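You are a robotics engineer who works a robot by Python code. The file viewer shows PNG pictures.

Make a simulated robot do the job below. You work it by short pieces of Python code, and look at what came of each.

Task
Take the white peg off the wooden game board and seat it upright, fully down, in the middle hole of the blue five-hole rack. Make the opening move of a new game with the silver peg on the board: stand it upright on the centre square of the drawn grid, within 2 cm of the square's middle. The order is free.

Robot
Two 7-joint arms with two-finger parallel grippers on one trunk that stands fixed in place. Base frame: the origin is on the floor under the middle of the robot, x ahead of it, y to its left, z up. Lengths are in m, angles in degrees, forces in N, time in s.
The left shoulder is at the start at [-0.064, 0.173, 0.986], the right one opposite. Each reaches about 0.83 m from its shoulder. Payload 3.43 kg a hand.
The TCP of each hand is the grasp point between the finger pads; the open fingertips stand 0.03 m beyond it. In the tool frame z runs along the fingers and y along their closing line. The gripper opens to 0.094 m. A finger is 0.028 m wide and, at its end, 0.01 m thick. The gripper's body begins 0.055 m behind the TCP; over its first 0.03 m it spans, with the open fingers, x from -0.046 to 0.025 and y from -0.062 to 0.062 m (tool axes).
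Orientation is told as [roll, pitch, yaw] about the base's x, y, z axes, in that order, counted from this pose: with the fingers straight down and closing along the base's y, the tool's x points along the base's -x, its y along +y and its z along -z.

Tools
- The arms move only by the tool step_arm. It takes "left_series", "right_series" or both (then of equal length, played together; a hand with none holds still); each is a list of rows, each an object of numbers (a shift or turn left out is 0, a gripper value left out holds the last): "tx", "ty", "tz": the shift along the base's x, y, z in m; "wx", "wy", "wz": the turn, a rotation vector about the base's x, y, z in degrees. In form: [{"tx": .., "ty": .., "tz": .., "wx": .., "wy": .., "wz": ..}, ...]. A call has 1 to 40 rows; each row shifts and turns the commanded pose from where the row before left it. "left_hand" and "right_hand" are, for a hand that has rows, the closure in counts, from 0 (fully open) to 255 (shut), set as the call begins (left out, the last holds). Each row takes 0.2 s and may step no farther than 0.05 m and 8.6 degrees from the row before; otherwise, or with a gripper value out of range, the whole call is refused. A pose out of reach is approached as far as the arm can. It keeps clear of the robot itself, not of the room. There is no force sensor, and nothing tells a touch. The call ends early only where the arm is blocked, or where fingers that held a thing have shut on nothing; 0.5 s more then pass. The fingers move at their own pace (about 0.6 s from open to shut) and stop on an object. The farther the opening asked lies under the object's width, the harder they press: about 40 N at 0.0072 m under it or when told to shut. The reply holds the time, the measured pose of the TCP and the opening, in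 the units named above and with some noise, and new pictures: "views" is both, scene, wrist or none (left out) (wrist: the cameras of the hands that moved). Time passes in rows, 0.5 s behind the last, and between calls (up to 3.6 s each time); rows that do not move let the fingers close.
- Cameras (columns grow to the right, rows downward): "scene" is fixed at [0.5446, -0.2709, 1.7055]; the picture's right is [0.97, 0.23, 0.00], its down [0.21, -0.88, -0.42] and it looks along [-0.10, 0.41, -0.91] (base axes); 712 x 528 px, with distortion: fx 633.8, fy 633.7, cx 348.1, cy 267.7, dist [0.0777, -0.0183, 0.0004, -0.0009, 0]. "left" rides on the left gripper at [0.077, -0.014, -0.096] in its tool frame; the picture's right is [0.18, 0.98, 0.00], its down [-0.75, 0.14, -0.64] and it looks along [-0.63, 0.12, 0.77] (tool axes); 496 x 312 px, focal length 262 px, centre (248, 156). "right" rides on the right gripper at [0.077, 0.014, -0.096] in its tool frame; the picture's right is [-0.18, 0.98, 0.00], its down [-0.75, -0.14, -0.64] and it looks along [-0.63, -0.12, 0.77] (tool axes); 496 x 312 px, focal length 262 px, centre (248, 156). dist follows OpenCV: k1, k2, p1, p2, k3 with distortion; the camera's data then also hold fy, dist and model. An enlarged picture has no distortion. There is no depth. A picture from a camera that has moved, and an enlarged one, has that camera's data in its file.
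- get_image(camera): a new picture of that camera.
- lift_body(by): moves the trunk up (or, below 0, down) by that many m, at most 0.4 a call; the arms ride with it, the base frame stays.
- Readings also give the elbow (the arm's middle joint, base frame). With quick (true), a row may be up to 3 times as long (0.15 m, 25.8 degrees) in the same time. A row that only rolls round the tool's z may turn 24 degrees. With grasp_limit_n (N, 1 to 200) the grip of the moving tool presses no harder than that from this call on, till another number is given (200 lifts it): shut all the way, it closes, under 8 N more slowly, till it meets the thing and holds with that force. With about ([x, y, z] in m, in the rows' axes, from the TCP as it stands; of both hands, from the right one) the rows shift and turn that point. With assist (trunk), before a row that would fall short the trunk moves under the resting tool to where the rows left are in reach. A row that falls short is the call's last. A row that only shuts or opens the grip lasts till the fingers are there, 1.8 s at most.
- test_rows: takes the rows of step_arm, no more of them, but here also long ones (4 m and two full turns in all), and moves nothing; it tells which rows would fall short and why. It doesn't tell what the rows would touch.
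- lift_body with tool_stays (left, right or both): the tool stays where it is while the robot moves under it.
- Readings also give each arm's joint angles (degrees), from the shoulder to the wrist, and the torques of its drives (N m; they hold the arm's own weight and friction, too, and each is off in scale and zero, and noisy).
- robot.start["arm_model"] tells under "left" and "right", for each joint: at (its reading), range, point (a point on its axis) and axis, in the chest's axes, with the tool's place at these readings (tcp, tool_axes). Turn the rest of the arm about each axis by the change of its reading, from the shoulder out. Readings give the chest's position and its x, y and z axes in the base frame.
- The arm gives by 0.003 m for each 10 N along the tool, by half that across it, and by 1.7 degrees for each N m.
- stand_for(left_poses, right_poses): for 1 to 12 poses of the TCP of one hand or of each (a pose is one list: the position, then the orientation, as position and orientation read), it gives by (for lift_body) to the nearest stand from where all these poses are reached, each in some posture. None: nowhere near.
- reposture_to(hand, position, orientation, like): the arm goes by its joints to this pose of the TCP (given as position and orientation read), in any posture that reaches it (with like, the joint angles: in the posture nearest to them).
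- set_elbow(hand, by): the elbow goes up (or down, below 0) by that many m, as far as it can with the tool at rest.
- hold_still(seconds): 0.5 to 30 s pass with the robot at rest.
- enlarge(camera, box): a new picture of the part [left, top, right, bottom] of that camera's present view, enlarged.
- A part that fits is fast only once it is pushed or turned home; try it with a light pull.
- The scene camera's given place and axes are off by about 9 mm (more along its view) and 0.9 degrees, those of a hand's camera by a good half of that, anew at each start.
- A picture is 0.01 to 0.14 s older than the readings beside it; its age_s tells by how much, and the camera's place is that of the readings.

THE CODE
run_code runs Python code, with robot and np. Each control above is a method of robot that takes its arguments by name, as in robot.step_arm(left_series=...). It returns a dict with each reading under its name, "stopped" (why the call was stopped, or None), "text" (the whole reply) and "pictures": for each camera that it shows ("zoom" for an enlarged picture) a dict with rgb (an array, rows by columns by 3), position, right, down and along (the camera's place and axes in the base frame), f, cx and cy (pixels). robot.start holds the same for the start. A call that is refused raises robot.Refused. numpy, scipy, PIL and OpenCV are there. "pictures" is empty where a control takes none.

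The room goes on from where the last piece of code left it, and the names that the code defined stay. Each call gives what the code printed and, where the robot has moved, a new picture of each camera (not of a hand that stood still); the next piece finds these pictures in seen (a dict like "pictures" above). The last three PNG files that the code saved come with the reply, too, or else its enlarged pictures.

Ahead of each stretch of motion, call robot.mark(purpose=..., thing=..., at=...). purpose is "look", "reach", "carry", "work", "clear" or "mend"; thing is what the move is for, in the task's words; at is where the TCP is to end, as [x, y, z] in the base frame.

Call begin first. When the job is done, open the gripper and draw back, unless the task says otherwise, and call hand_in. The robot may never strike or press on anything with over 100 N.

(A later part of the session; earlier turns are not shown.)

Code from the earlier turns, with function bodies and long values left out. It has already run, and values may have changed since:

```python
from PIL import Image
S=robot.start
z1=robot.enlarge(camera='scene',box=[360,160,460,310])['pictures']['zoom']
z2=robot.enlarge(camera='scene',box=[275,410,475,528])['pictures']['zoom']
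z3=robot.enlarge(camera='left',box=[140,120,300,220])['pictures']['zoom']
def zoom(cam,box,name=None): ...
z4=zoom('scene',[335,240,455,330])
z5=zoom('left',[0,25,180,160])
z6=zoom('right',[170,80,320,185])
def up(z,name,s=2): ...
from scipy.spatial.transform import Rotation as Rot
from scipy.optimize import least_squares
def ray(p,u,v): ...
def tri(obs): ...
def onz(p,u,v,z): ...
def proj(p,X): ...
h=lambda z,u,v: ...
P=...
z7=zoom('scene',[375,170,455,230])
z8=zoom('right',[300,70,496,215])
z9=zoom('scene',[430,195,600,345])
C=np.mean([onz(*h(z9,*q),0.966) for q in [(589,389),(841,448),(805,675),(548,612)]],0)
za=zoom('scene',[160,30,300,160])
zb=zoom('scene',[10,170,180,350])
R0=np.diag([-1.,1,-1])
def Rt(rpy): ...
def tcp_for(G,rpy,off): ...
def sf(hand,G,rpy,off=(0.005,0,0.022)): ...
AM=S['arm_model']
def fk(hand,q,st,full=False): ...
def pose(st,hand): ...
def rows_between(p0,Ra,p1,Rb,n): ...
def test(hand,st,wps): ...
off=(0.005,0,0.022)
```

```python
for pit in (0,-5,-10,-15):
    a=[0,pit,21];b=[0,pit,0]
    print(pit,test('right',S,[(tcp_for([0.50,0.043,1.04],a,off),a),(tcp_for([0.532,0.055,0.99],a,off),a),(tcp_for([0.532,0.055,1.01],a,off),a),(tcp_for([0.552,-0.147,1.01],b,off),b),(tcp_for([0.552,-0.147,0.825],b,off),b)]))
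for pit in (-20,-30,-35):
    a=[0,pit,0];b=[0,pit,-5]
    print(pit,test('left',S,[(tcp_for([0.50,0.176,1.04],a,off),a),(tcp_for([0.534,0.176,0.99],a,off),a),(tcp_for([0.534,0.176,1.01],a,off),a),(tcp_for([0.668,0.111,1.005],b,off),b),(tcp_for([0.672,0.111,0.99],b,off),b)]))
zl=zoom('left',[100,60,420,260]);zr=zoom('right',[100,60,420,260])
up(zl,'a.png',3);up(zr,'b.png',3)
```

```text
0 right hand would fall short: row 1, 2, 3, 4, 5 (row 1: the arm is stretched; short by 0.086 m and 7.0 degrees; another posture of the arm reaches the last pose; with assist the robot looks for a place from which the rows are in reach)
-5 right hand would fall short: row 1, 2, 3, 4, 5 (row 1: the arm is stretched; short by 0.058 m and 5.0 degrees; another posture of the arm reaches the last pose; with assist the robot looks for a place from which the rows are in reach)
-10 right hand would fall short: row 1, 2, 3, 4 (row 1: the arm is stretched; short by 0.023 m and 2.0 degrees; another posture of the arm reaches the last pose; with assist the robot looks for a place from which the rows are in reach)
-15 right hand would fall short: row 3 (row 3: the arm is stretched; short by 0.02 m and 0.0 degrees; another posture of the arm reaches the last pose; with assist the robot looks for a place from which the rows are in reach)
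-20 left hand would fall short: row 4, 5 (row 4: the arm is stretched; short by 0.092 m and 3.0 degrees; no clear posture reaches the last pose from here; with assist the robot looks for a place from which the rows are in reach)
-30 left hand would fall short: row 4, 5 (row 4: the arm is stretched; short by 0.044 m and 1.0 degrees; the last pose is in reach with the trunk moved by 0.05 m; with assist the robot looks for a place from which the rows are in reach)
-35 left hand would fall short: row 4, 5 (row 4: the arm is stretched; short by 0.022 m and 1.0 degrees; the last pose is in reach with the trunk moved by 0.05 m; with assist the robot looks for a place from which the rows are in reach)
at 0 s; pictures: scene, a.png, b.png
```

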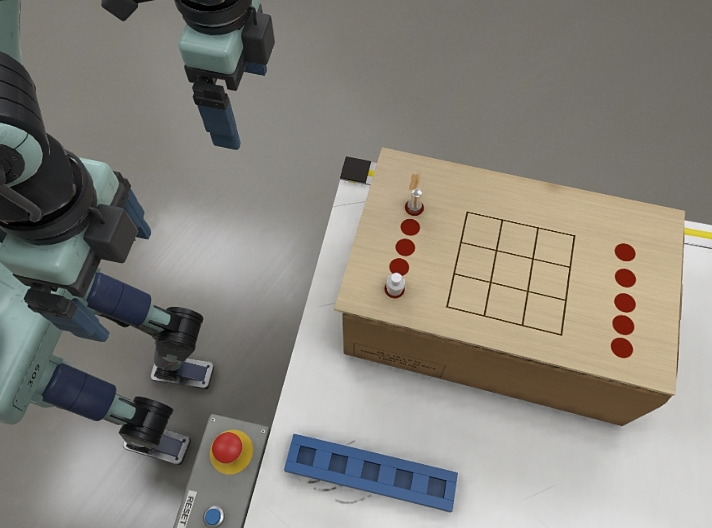

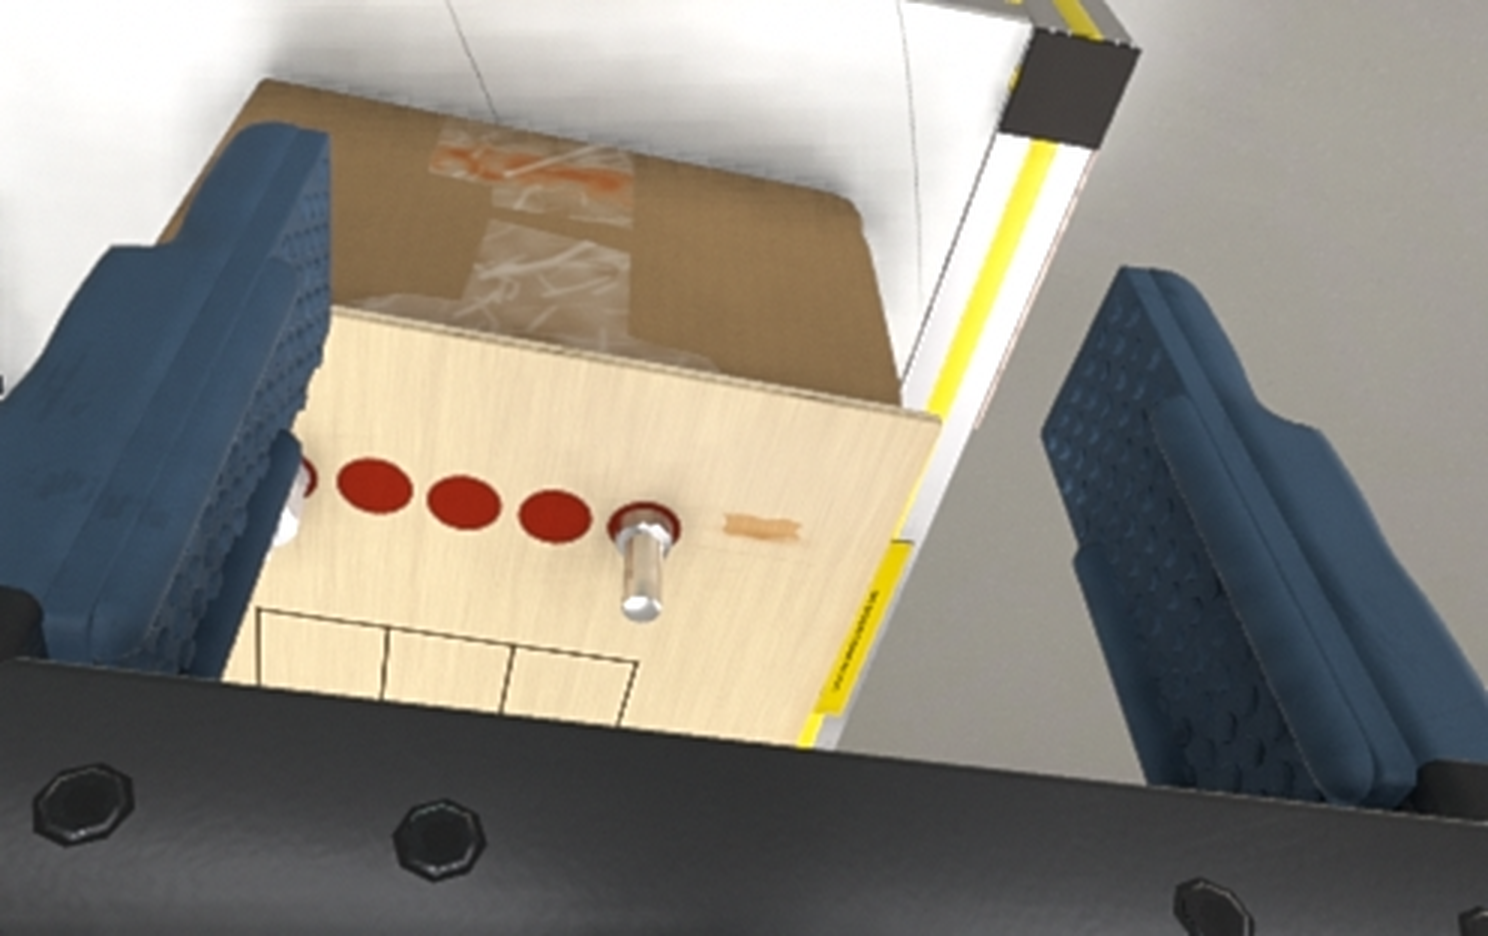

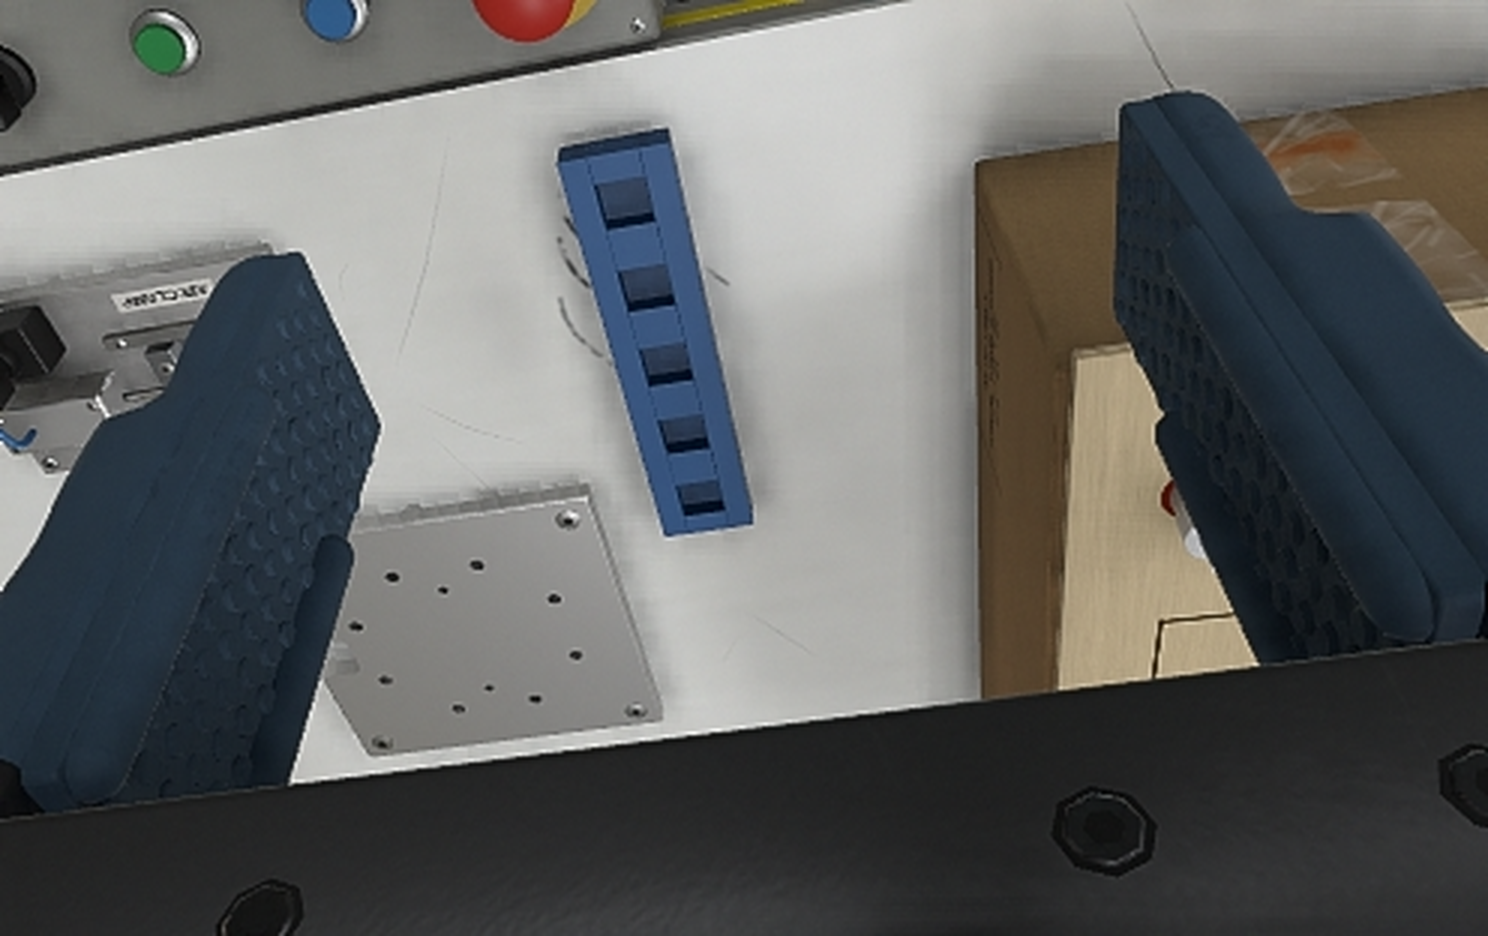

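```python
def camR(p): 
    M=np.stack([p['right'],p['down'],p['along']],1);u,_,vt=np.linalg.svd(M);return u@vt
NOM={}
for hd in('left','right'):
    p,R=pose(S,hd);c=S['pictures'][hd]
    NOM[hd]=(R.T@(c['position']-p),R.T@camR(c));print(hd,NOM[hd][0],NOM[hd][1].T)
for hd,z in(('left',zl),('right',zr)):
    p,R=pose(S,hd)
    print(hd,[ (3*proj(z,p+R@np.array([x,y,0.03]))).round(0) for y in(-0.047,0.047) for x in (0.014,-0.014)])
    print({a:b for a,b in z.items() if a!='rgb'})
r=robot.get_image(camera='right');print(r['text'],r.keys())
```

```text
left [ 0.0766 -0.0145 -0.0968] [[ 0.1849  0.9828  0.0001]
 [-0.753   0.1417 -0.6425]
 [-0.6315  0.1187  0.7663]]
right [ 0.0769  0.0138 -0.0961] [[-0.1823  0.9832 -0.0011]
 [-0.7531 -0.1404 -0.6428]
 [-0.6322 -0.1164  0.766 ]]
left [array([289.,  92.]), array([294., 305.]), array([1103.,  233.]), array([1018.,  416.])]
{'position': array([0.251 , 0.1422, 1.2714]), 'right': array([-0.1832,  0.9831,  0.0002]), 'down': array([0.7544, 0.1404, 0.6412]), 'along': array([ 0.6304,  0.1176, -0.7674]), 'f': 406.7, 'cx': 229.4, 'cy': 149.8, 'age_s': 0.112}
right [array([276., 236.]), array([360., 419.]), array([1093.,   96.]), array([1087.,  309.])]
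{'position': array([ 0.2085, -0.0703,  1.2978]), 'right': array([0.184 , 0.983 , 0.0011]), 'down': array([ 0.7528, -0.1417,  0.6428]), 'along': array([ 0.632 , -0.1175, -0.7661]), 'f': 406.7, 'cx': 229.4, 'cy': 149.8, 'age_s': 0.112}
taken dict_keys(['stopped', 'text', 'taken', 'pictures'])
at 0 s; pictures: none, as the robot has not moved
```

```python
from PIL import ImageDraw
fr1=zoom('right',[110,105,230,180]);fr2=zoom('right',[290,68,410,143])
fl1=zoom('left',[110,75,230,150]);fl2=zoom('left',[280,100,400,175])
def side(zs,name,s=2):
    ims=[Image.fromarray(z['rgb']) for z in zs];ims=[i.resize((i.width*s,i.height*s),Image.LANCZOS) for i in ims]
    W=Image.new('RGB',(ims[0].width,sum(i.height for i in ims)));y=0
    for i in ims: W.paste(i,(0,y));y+=i.height
    W.save(name)
side([fr1,fr2],'a.png');side([fl1,fl2],'b.png')
```

```text
at 0 s; pictures: a.png, b.png
```

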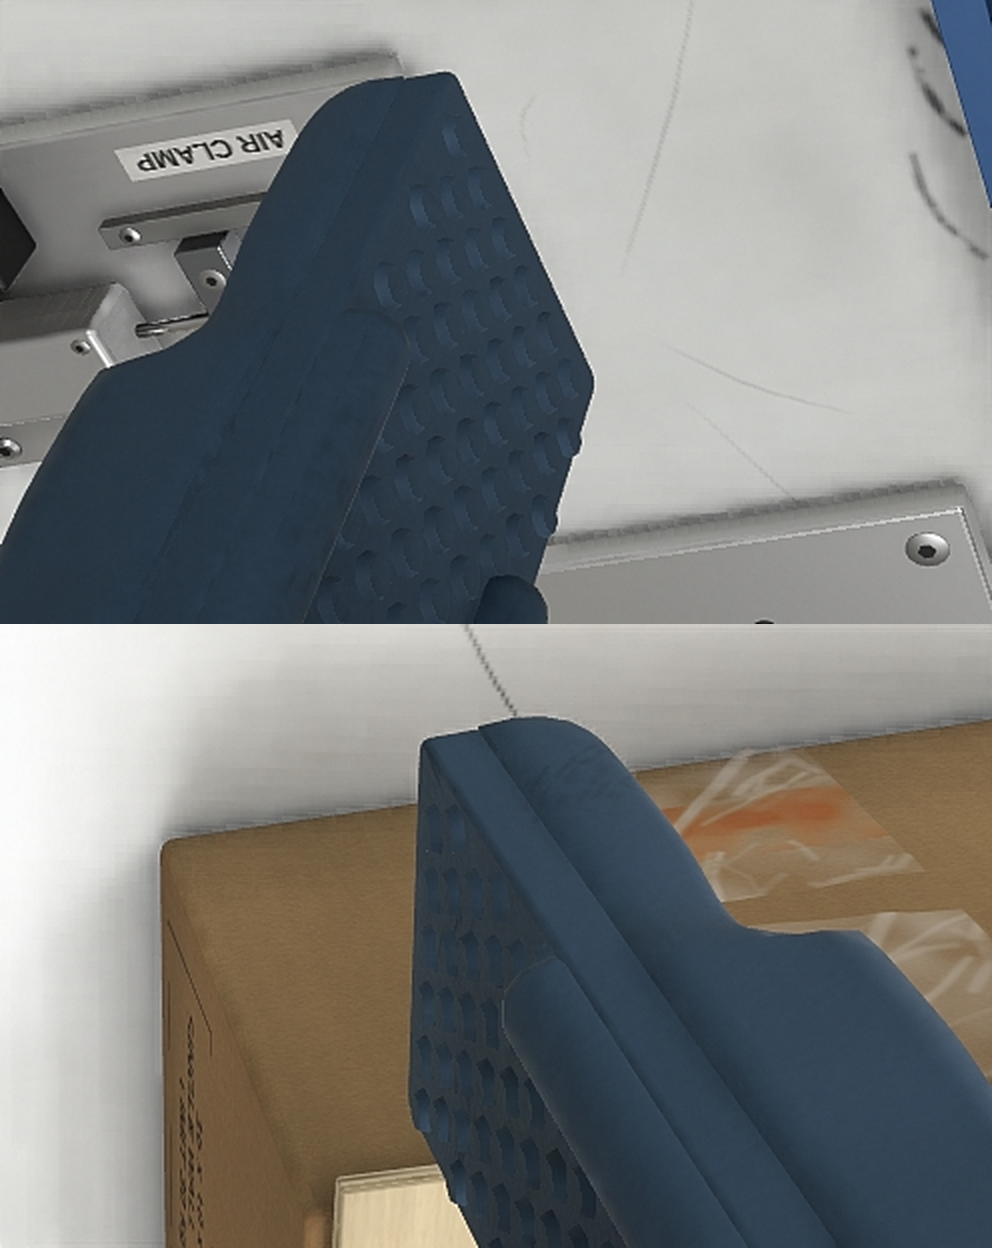

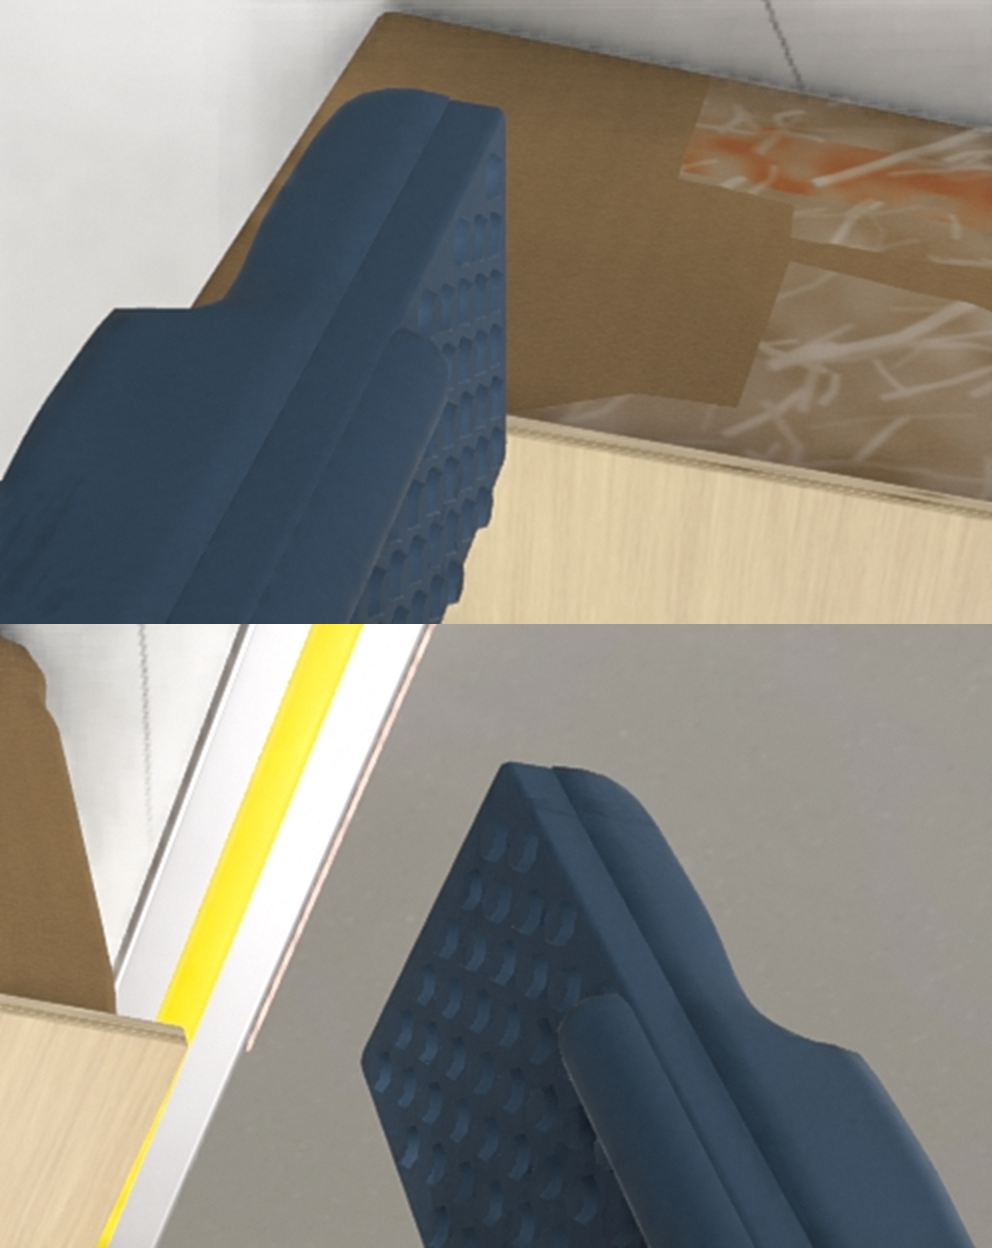

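```python
OBS=[]  # cam, pic, name, u, v, sigma(rad)
def add(cam,pic,name,u,v,s=1,sig=0.0012): OBS.append((cam,pic,name,(u+0.0)/s,(v+0.0)/s,sig))
camof={id(z):'scene' for z in(z1,z2,z4,z7,z9)};camof.update({id(z3):'left',id(z5):'left',id(z6):'right',id(z8):'right'})
for k,o in P.items():
    for z,u,v in o: add(camof[id(z)],z,k,u,v,1,0.0006 if camof[id(z)]=='scene' else 0.0012)
add('right',z8,'g3',361,529,2);add('right',z8,'bNR',283,286,2);add('scene',z1,'bNR',90,521,1,0.0008)
add('scene',z7,'d1',700,657,2,0.0005);add('left',z3,'d1',305.5,165);add('scene',z4,'d5',707,572,2,0.0005)
add('scene',z4,'wtop',727,438,2,0.0005)
for n,q in dict(g0=(385,121),g1=(340,331),g2=(292,551),g3=(243,782),c0=(589,389),c1=(841,448),c2=(805,675),c3=(548,612),g4=(1126,287),g5=(1035,976)).items(): add('scene',z9,n,*q,2,0.0005)
for cam,z,n,u,v in [('right',fr1,'T+-',454,70),('right',fr1,'T--',596,381),('right',fr2,'T++',421,115),('right',fr2,'T-+',409,494),('left',fl1,'T+-',504,108),('left',fl1,'T--',506,462),('left',fl2,'T++',503,137),('left',fl2,'T-+',360,438)]:
    add(cam,z,n,u,v,2,0.004 if (cam,n) in(('right','T-+'),('left','T--')) else 0.0015)
for cam,L in dict(right=[(89.5,264.5),(155.5,257.5),(338,238),(421.5,229)],left=[(118,232),(194.5,240),(362,256.5),(424,262.5)]).items():
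    for n,q in zip(('S1-','S0-','S0+','S1+'),L): add(cam,S['pictures'][cam],n,*q,1,0.004)
def corr(pic,d):
    R=camR(pic);R2=R@Rot.from_rotvec(d[3:]).as_matrix()
    q=dict(pic);q.update(position=np.array(pic['position'])+R@d[:3],right=R2[:,0],down=R2[:,1],along=R2[:,2]);return q
def solve(verbose=True):
    names=sorted({o[2] for o in OBS if o[2][0] not in 'TS'})
    X0=[]
    for n in names:
        o=[o for o in OBS if o[2]==n][0];X0.append(onz(o[1],o[3],o[4],0.81 if n[0] in'rh' else 0.966 if n[0] in 'dgcb' else 1.0))
    x0=np.r_[np.zeros(18),0.966,0.81,0.0135,0.047,0.03,0.025,-0.06,0.02,0.04,np.ravel(X0)]
    ci=dict(scene=0,left=6,right=12)
    def res(x,det=False):
        r=[];W=dict(zip(names,x[27:].reshape(-1,3)));D=[]
        for cam,pic,n,u,v,sig in OBS:
            d=x[ci[cam]:ci[cam]+6]
            if n[0] in'TS':
                t,R=NOM[cam];pp=dict(pic);pp.update(position=t,right=R[:,0],down=R[:,1],along=R[:,2])
                sg=lambda c:1 if c=='+' else -1
                X=[sg(n[1])*x[20],sg(n[2])*x[21],x[22]] if n[0]=='T' else [x[23],sg(n[2])*x[25+int(n[1])],x[24]]
            else: pp=pic;X=W[n]
            e=(proj(corr(pp,d),X)-[u,v])/pic['f']/sig;r+=list(e);D.append((cam,n,e.round(1)))
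        r+=list(x[0:3]/[0.005,0.005,0.008])+list(x[3:6]/0.009)
        for c in(6,12): r+=list(x[c:c+3]/0.003)+list(x[c+3:c+6]/0.0055)
        r+=[(x[20]-0.0135)/0.001,(x[21]-0.047)/0.0005,(x[22]-0.03)/0.0007]
        for n in names:
            if n[0] in'dgcb': r.append((W[n][2]-x[18])/0.0003)
            if n[0] in'rh': r.append((W[n][2]-x[19])/0.0003)
        return D if det else np.array(r)
    s=least_squares(res,x0,x_scale=0.003,loss='soft_l1',f_scale=2);x=s.x
    sd=np.sqrt(np.diag(np.linalg.pinv(s.jac.T@s.jac)))
    global CAL,W
    CAL={c:x[i:i+6] for c,i in ci.items()};W=dict(zip(names,x[27:].reshape(-1,3)))
    if verbose:
        print('cost',s.cost,len(s.fun)-len(x))
        for c in CAL: print(c,(CAL[c][:3]*1e3).round(1),np.degrees(CAL[c][3:]).round(2))
        print(x[18:27],sd[18:20])
        for i,n in enumerate(names): print(n,W[n],(sd[27+3*i:30+3*i]*1e3).round(1))
        print([d for d in res(x,True) if abs(d[2]).max()>2])
solve()
```

```text
cost 13.553541622707515 86
scene [ 2.7  0.1 -4.1] [0.23 0.19 0.42]
left [-3.6 -3.5 -3.2] [-0.22  0.04  0.04]
right [-2.4 -0.8  0.8] [ 0.14 -0.22  0.34]
[ 0.9657  0.8105  0.0135  0.0469  0.03    0.0244 -0.0626  0.0211  0.0384] [0.0027 0.0042]
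bNR [0.4658 0.0094 0.9657] [2.  0.6 2.8]
c0 [0.6547 0.136  0.9657] [3.2 1.1 2.8]
c1 [0.7019 0.1341 0.9657] [3.5 1.2 2.8]
c2 [0.7001 0.0868 0.9657] [3.4 1.  2.8]
c3 [0.653  0.0889 0.9657] [3.1 0.9 2.8]
d1 [0.5382 0.1767 0.9657] [2.5 1.  2.8]
d2 [0.5381 0.1455 0.9657] [2.5 0.8 2.7]
d3 [0.5373 0.1145 0.9657] [2.4 0.7 2.7]
d4 [0.5348 0.0846 0.9658] [2.4 0.7 2.7]
d5 [0.535  0.0528 0.9657] [2.4 0.7 2.8]
g0 [0.6092 0.1851 0.9657] [2.9 1.1 2.7]
g1 [0.6077 0.1378 0.9657] [2.9 0.9 2.7]
g2 [0.6058 0.0908 0.9657] [2.8 0.8 2.7]
g3 [0.6039 0.0437 0.9657] [2.8 0.7 2.7]
g4 [0.751  0.1799 0.9657] [3.8 1.5 2.8]
g5 [0.7454 0.0381 0.9657] [3.8 1.1 2.8]
hFL [ 0.5626 -0.138   0.8105] [2.9 1.4 4.2]
hFR [ 0.5628 -0.1609  0.8105] [2.9 1.5 4.2]
hNL [ 0.5398 -0.1376  0.8104] [2.8 1.4 4.2]
hNR [ 0.5399 -0.1607  0.8106] [2.8 1.5 4.2]
rFL [ 0.6658 -0.1252  0.8104] [3.7 1.4 4.2]
rFR [ 0.6656 -0.1742  0.8104] [3.7 1.6 4.2]
rNL [ 0.4366 -0.1246  0.8104] [2.1 1.3 4.2]
rNR [ 0.4366 -0.1741  0.8105] [2.1 1.6 4.2]
stop [0.5378 0.177  1.0029] [2.4 1.  2.5]
wtop [ 0.5396 -0.0704  1.2696] [2.4 1.4 0.7]
[]
at 0 s; pictures: none, as the robot has not moved
```

```python
from scipy.interpolate import CubicSpline, PchipInterpolator
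def circ(c,r,n=72):
    a=np.linspace(0,2*np.pi,n+1);return np.array(c)+r*np.stack([np.cos(a),np.sin(a),0*a],1)
def overlay(pic,cam,curves,name,s=2,col=(0,255,0)):
    p=corr(pic,CAL[cam]);im=Image.fromarray(pic['rgb']);im=im.resize((im.width*s,im.height*s),Image.LANCZOS);d=ImageDraw.Draw(im)
    for c in curves: d.line([tuple(q) for q in proj(p,c)*s],fill=col,width=1)
    im.save(name)
def height(pic,cam,u,v,xy):
    p=corr(pic,CAL[cam]);s=least_squares(lambda z:proj(p,[xy[0],xy[1],z[0]])-[u,v],[1.0]);return s.x[0]-xy[2],s.fun
b=W['d5']
print(height(z4,'scene',727/2,438/2,b),height(z4,'scene',720/2,489/2,b))
WP=[(0,0.0095),(0.012,0.0113),(0.022,0.0113),(0.022,0.0063),(0.035,0.0063)]
overlay(z4,'scene',[circ(b+[0,0,z],r) for z,r in WP],'a.png')
b=W['d1'];print(height(z7,'scene',745/2,396/2,b),height(z7,'scene',708/2,606/2,b))
SP=[(0,0.0095),(0.0075,0.0095),(0.0075,0.0063),(0.0375,0.0063)]
overlay(z7,'scene',[circ(b+[0,0,z],r) for z,r in SP],'b.png')
CMD={hd:pose(S,hd) for hd in('left','right')}
def plan(hand,wps,n):
    p0,Ra=CMD[hand]
    Ps=np.array([p0]+[np.array(w[0],float) for w in wps])
    Vs=np.array([np.zeros(3)]+[Rot.from_matrix(Rt(w[1])@Ra.T).as_rotvec() for w in wps])
    seg=np.sqrt(np.linalg.norm(np.diff(Ps,axis=0),axis=1)+1e-6);u=np.r_[0,np.cumsum(seg)];u/=u[-1]
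    t=np.linspace(0,1,n+1);s=0.6*(3*t**2-2*t**3)+0.4*t
    Pp=PchipInterpolator(u,Ps)(s);Rr=[Rot.from_rotvec(v).as_matrix()@Ra for v in PchipInterpolator(u,Vs)(s)]
    rows=[]
    for i in range(n): rows+=rows_between(Pp[i],Rr[i],Pp[i+1],Rr[i+1],1)
    return rows,Pp,Rr
def go(hand,wps,n,pre=0,post=0,**kw):
    global last
    rows,Pp,Rr=plan(hand,wps,n);rows=[dict(tx=0)]*pre+rows+[dict(tx=0)]*post
    last=robot.step_arm(**{hand+'_series':rows},**kw);CMD[hand]=(Pp[-1],Rr[-1])
    print(last['text']);print('cmd',Pp[-1],'err',(np.array(last[hand+'_position'])-Pp[-1]));return last
aW=[0,-22,21];offW=(0.006,0,0.030)   # point of the fingertip edge that lies on the peg's axis
gW=tcp_for(W['d5']+[0,0,0.027],aW,offW)
preW=gW-Rt(aW)[:,2]*0.04
wps=[(preW-Rt(aW)[:,2]*0.03+[-0.03,-0.015,0],aW),(preW,aW)]
rows,Pp,Rr=plan('right',wps,14);print(Pp,np.linalg.norm(np.diff(Pp,axis=0),axis=1))
print(robot.test_rows(right_series=rows)['text'])
```

```text
(np.float64(0.03545441769706226), array([1.1836, 0.1981])) (np.float64(0.022323372172791456), array([0.4355, 0.0729]))
(np.float64(0.037662377445602524), array([1.1371, 0.2095])) (np.float64(0.007461339923851229), array([0.3227, 0.0595]))
[[ 0.2854 -0.0842  1.2017]
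 [ 0.2994 -0.0757  1.1936]
 [ 0.3186 -0.0641  1.1824]
 [ 0.3414 -0.0503  1.1691]
 [ 0.3662 -0.0354  1.1545]
 [ 0.3915 -0.0204  1.1395]
 [ 0.416  -0.0061  1.1248]
 [ 0.4386  0.0068  1.111 ]
 [ 0.4584  0.0176  1.0986]
 [ 0.4749  0.0261  1.0879]
 [ 0.4883  0.0328  1.079 ]
 [ 0.499   0.0381  1.0718]
 [ 0.507   0.0418  1.0663]
 [ 0.5124  0.0441  1.0623]
 [ 0.5157  0.0453  1.0599]] [0.0182 0.0251 0.0298 0.0324 0.0331 0.032  0.0294 0.0257 0.0214 0.0175
 0.014  0.0104 0.0071 0.0043]
every row is in reach
at 0 s; pictures: scene, a.png, b.png
```

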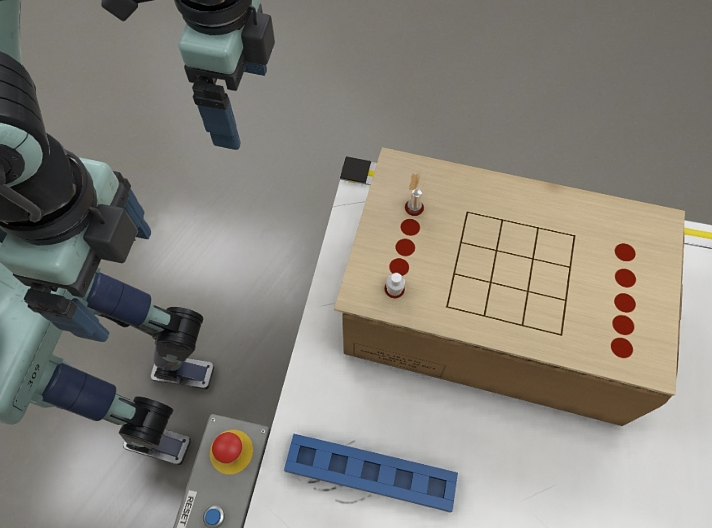

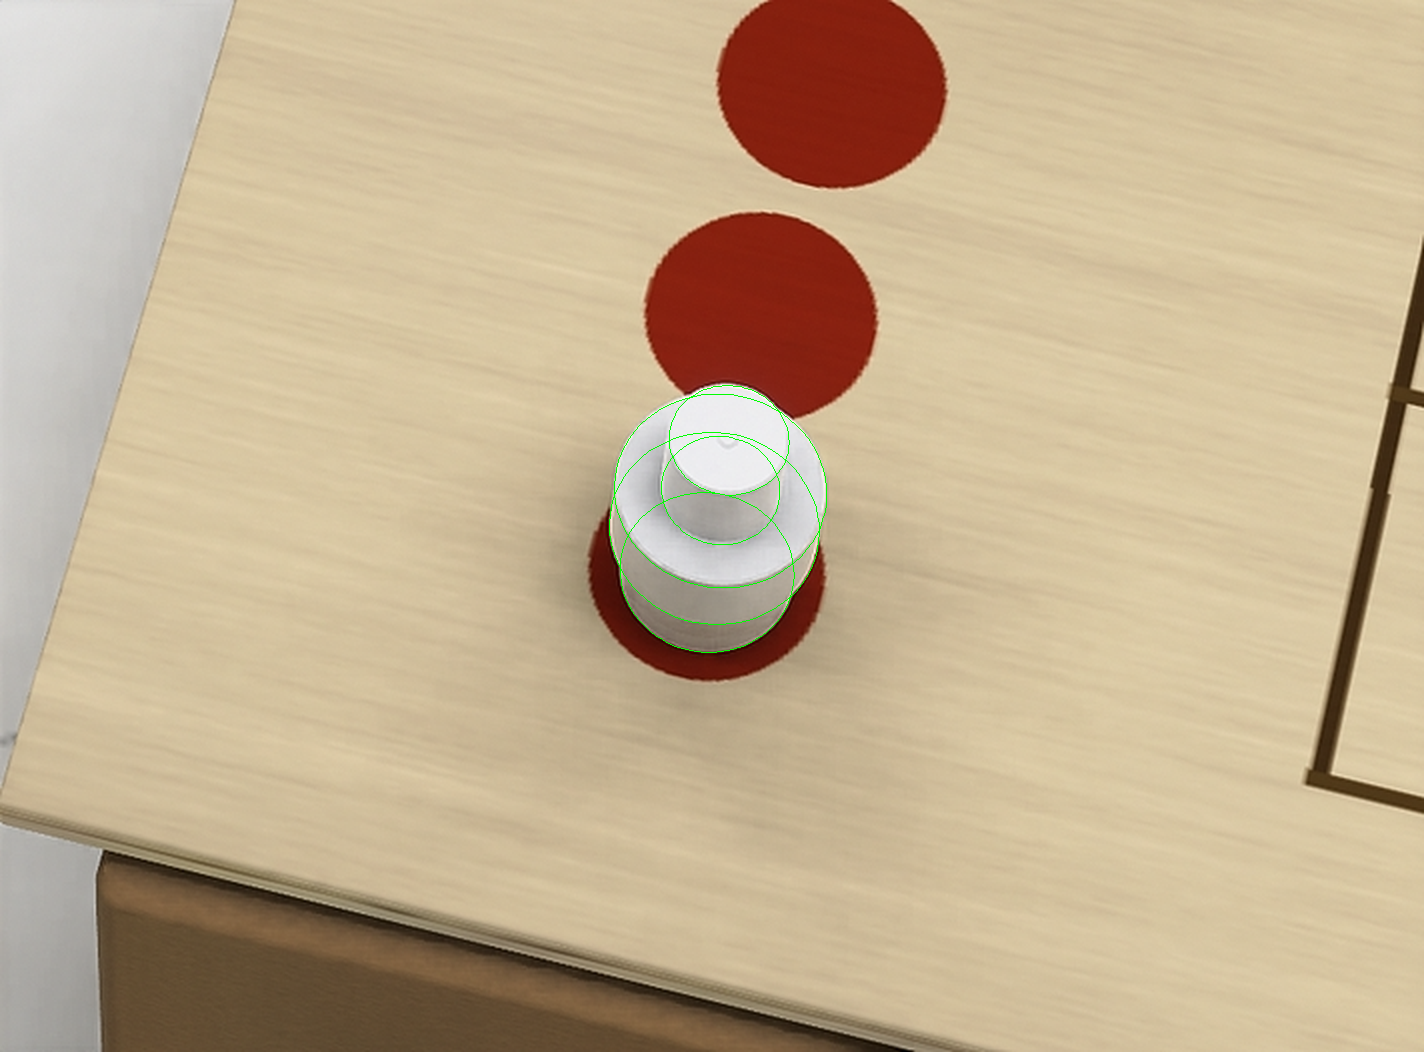

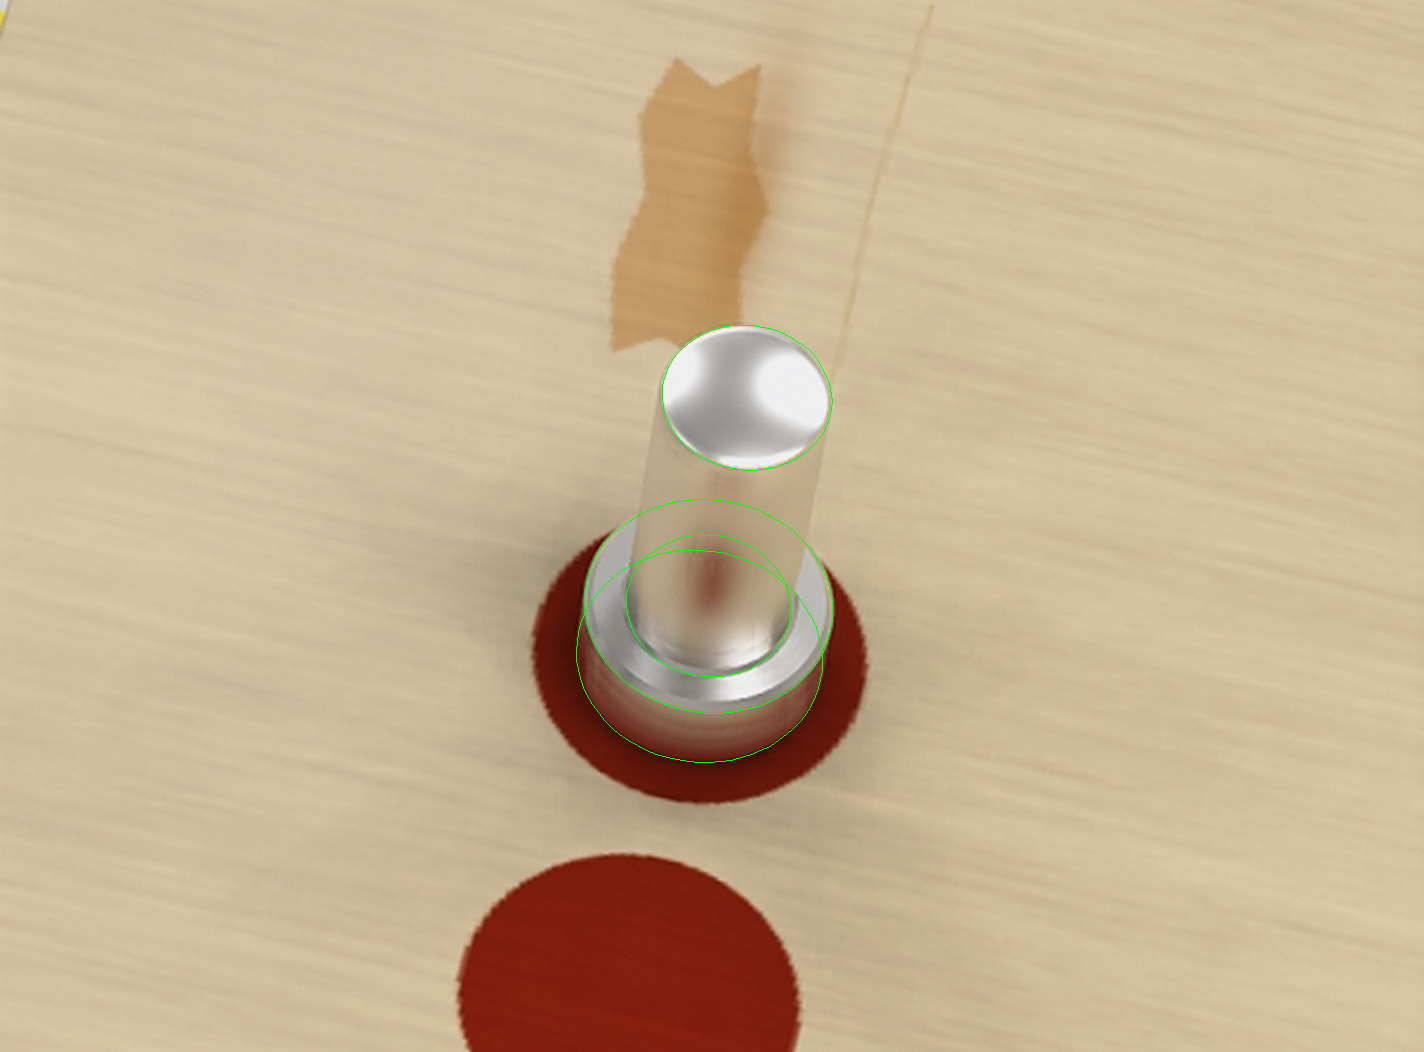

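```python
robot.mark(purpose='reach',thing='white peg',at=[float(v) for v in gW])
go('right',wps,12,right_hand=120)
y1=zoom('right',[130,30,370,180])
y1f=robot.get_image(camera='right')['pictures']['right']
up(y1,'a.png',3);up(y1f,'b.png',3)
```

```text
time_s: 2.9
left_position: [0.3276, 0.1566, 1.1745]
left_orientation: [0.0, 0.1, -0.1]
left_finger_gap: 0.094
left_joint angles: [-26.0, 9.2, 1.9, 67.4, -22.8, 103.6, 20.9]
left_joint torques: [-3.42, -5.9, 1.47, -4.1, 0.07, -0.04, 0.01]
left_elbow: [0.0598, 0.2429, 1.2776]
right_position: [0.5159, 0.0454, 1.0597]
right_orientation: [0.1, -22.0, 20.9]
right_finger_gap: 0.0499
right_joint angles: [-31.0, 44.5, 4.2, 43.1, -28.4, 74.0, 10.1]
right_joint torques: [-5.41, -17.94, 2.24, -4.74, -0.2, -0.52, 0.07]
right_elbow: [0.1857, -0.1204, 1.1897]
right joints allow a turn about the tool's z of: [170.0, -190.0]
trunk travel left (down, up): [-0.264, 0.071]
chest position: [-0.0929, 0.0008, 0.9902]
chest axes: [[0.9879, 0.0, -0.1549], [0.0, 1.0, 0.0], [0.1549, 0.0, 0.9879]]
cmd [0.5157 0.0453 1.0599] err [ 0.0002  0.0001 -0.0002]
at 3 s; pictures: scene, right, a.png, b.png
```

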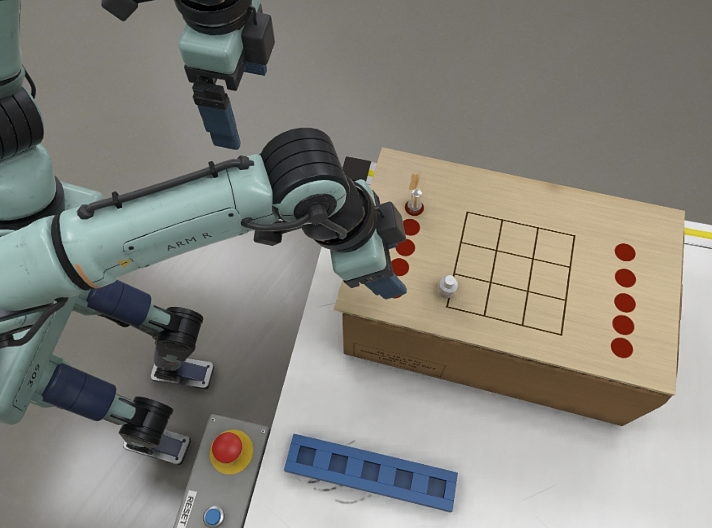

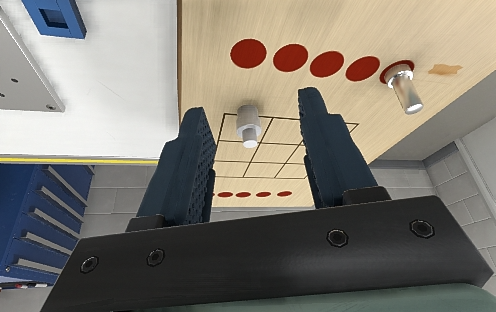

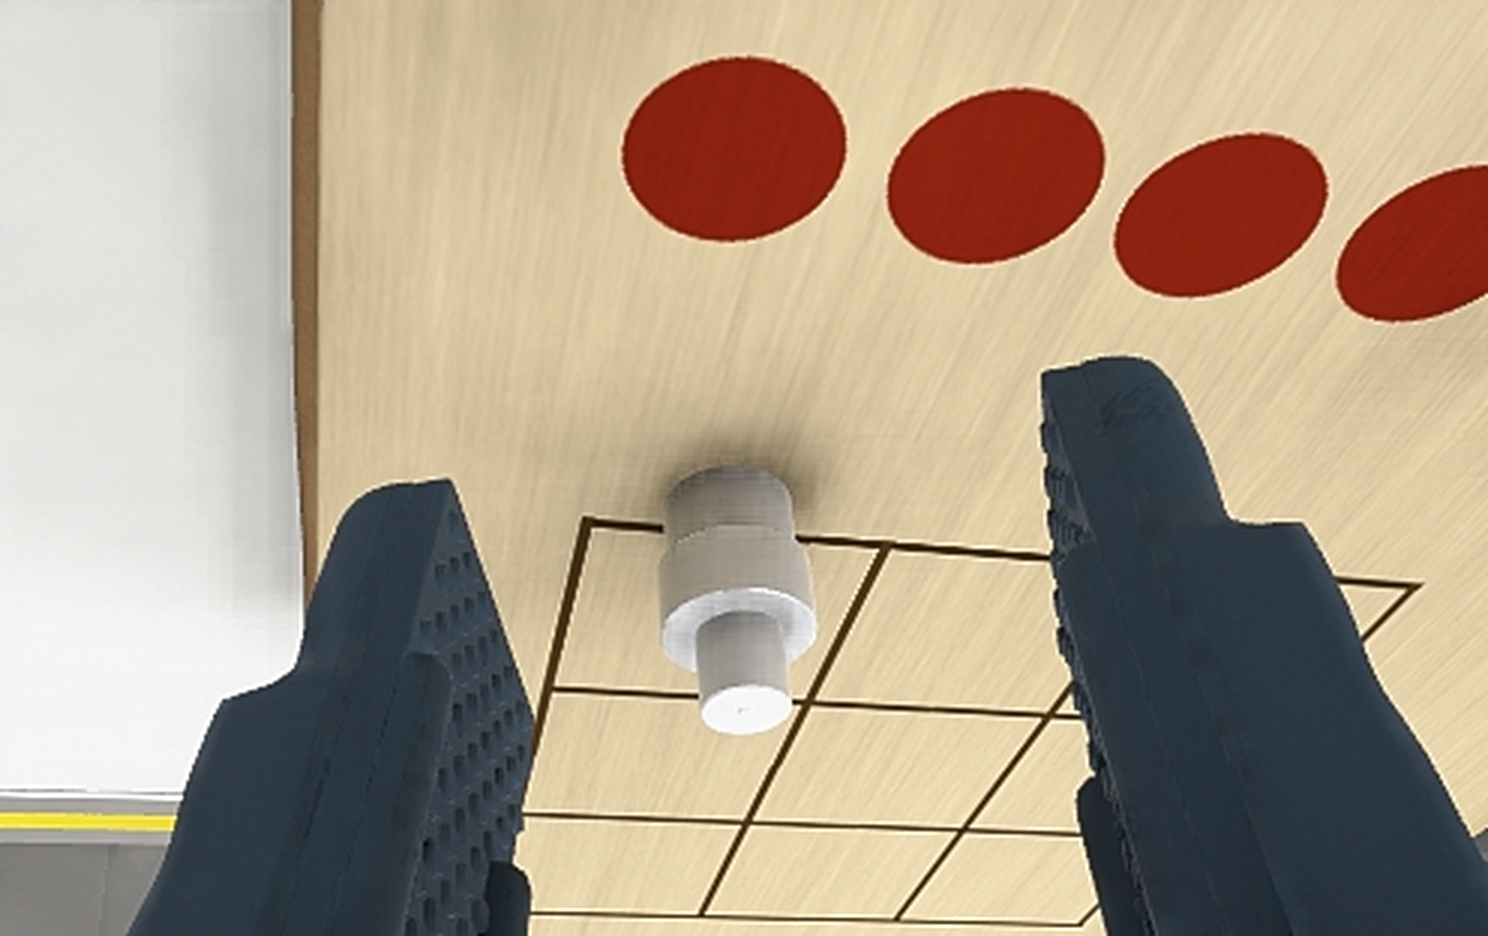

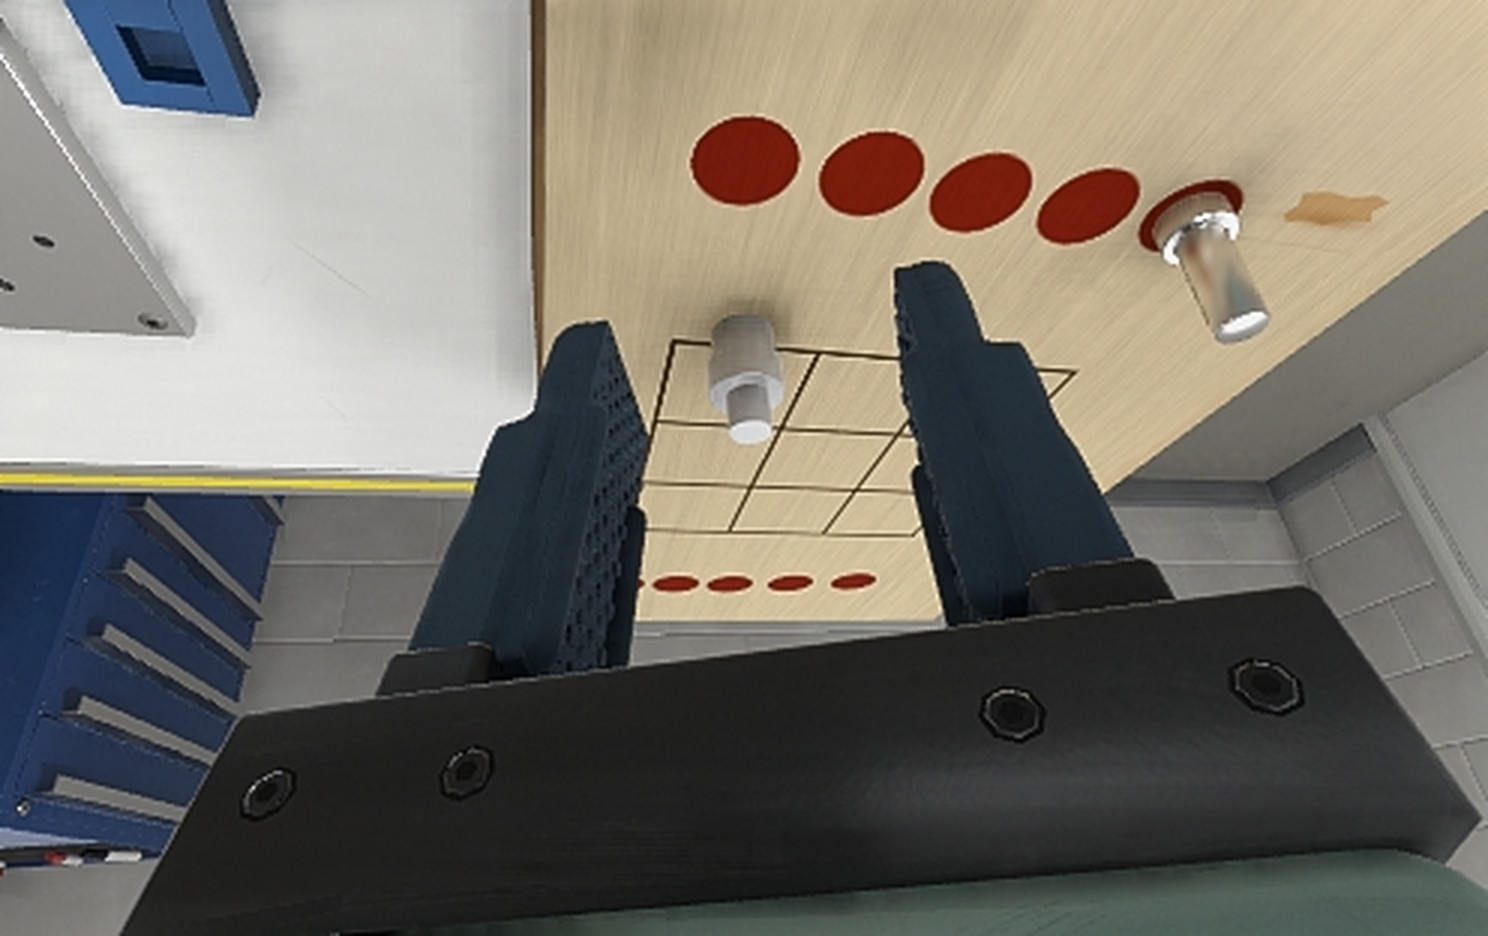

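```python
import cv2
y2=zoom('scene',[410,255,490,315]);y3=zoom('right',[205,98,295,154]);y4=zoom('left',[110,160,210,223]);y5=zoom('scene',[340,240,430,310])
up(y2,'a.png');side([y3,y4],'b.png');up(y5,'c.png')
sc=S['pictures']['scene']
def und(u,v):
    K=np.array([[sc['f'],0,sc['cx']],[0,sc['fy'],sc['cy']],[0,0,1]]);return cv2.undistortPoints(np.array([[[u,v]]],float),K,sc['dist'],P=K)[0,0]
print('estop',tri([(corr(sc,CAL['scene']),*und(226,446)),(corr(S['pictures']['right'],CAL['right']),212,57)]))
```

```text
estop (array([ 0.355 , -0.1639,  0.8326]), [np.float64(0.8), np.float64(0.8)])
at 3 s; pictures: a.png, b.png, c.png
```

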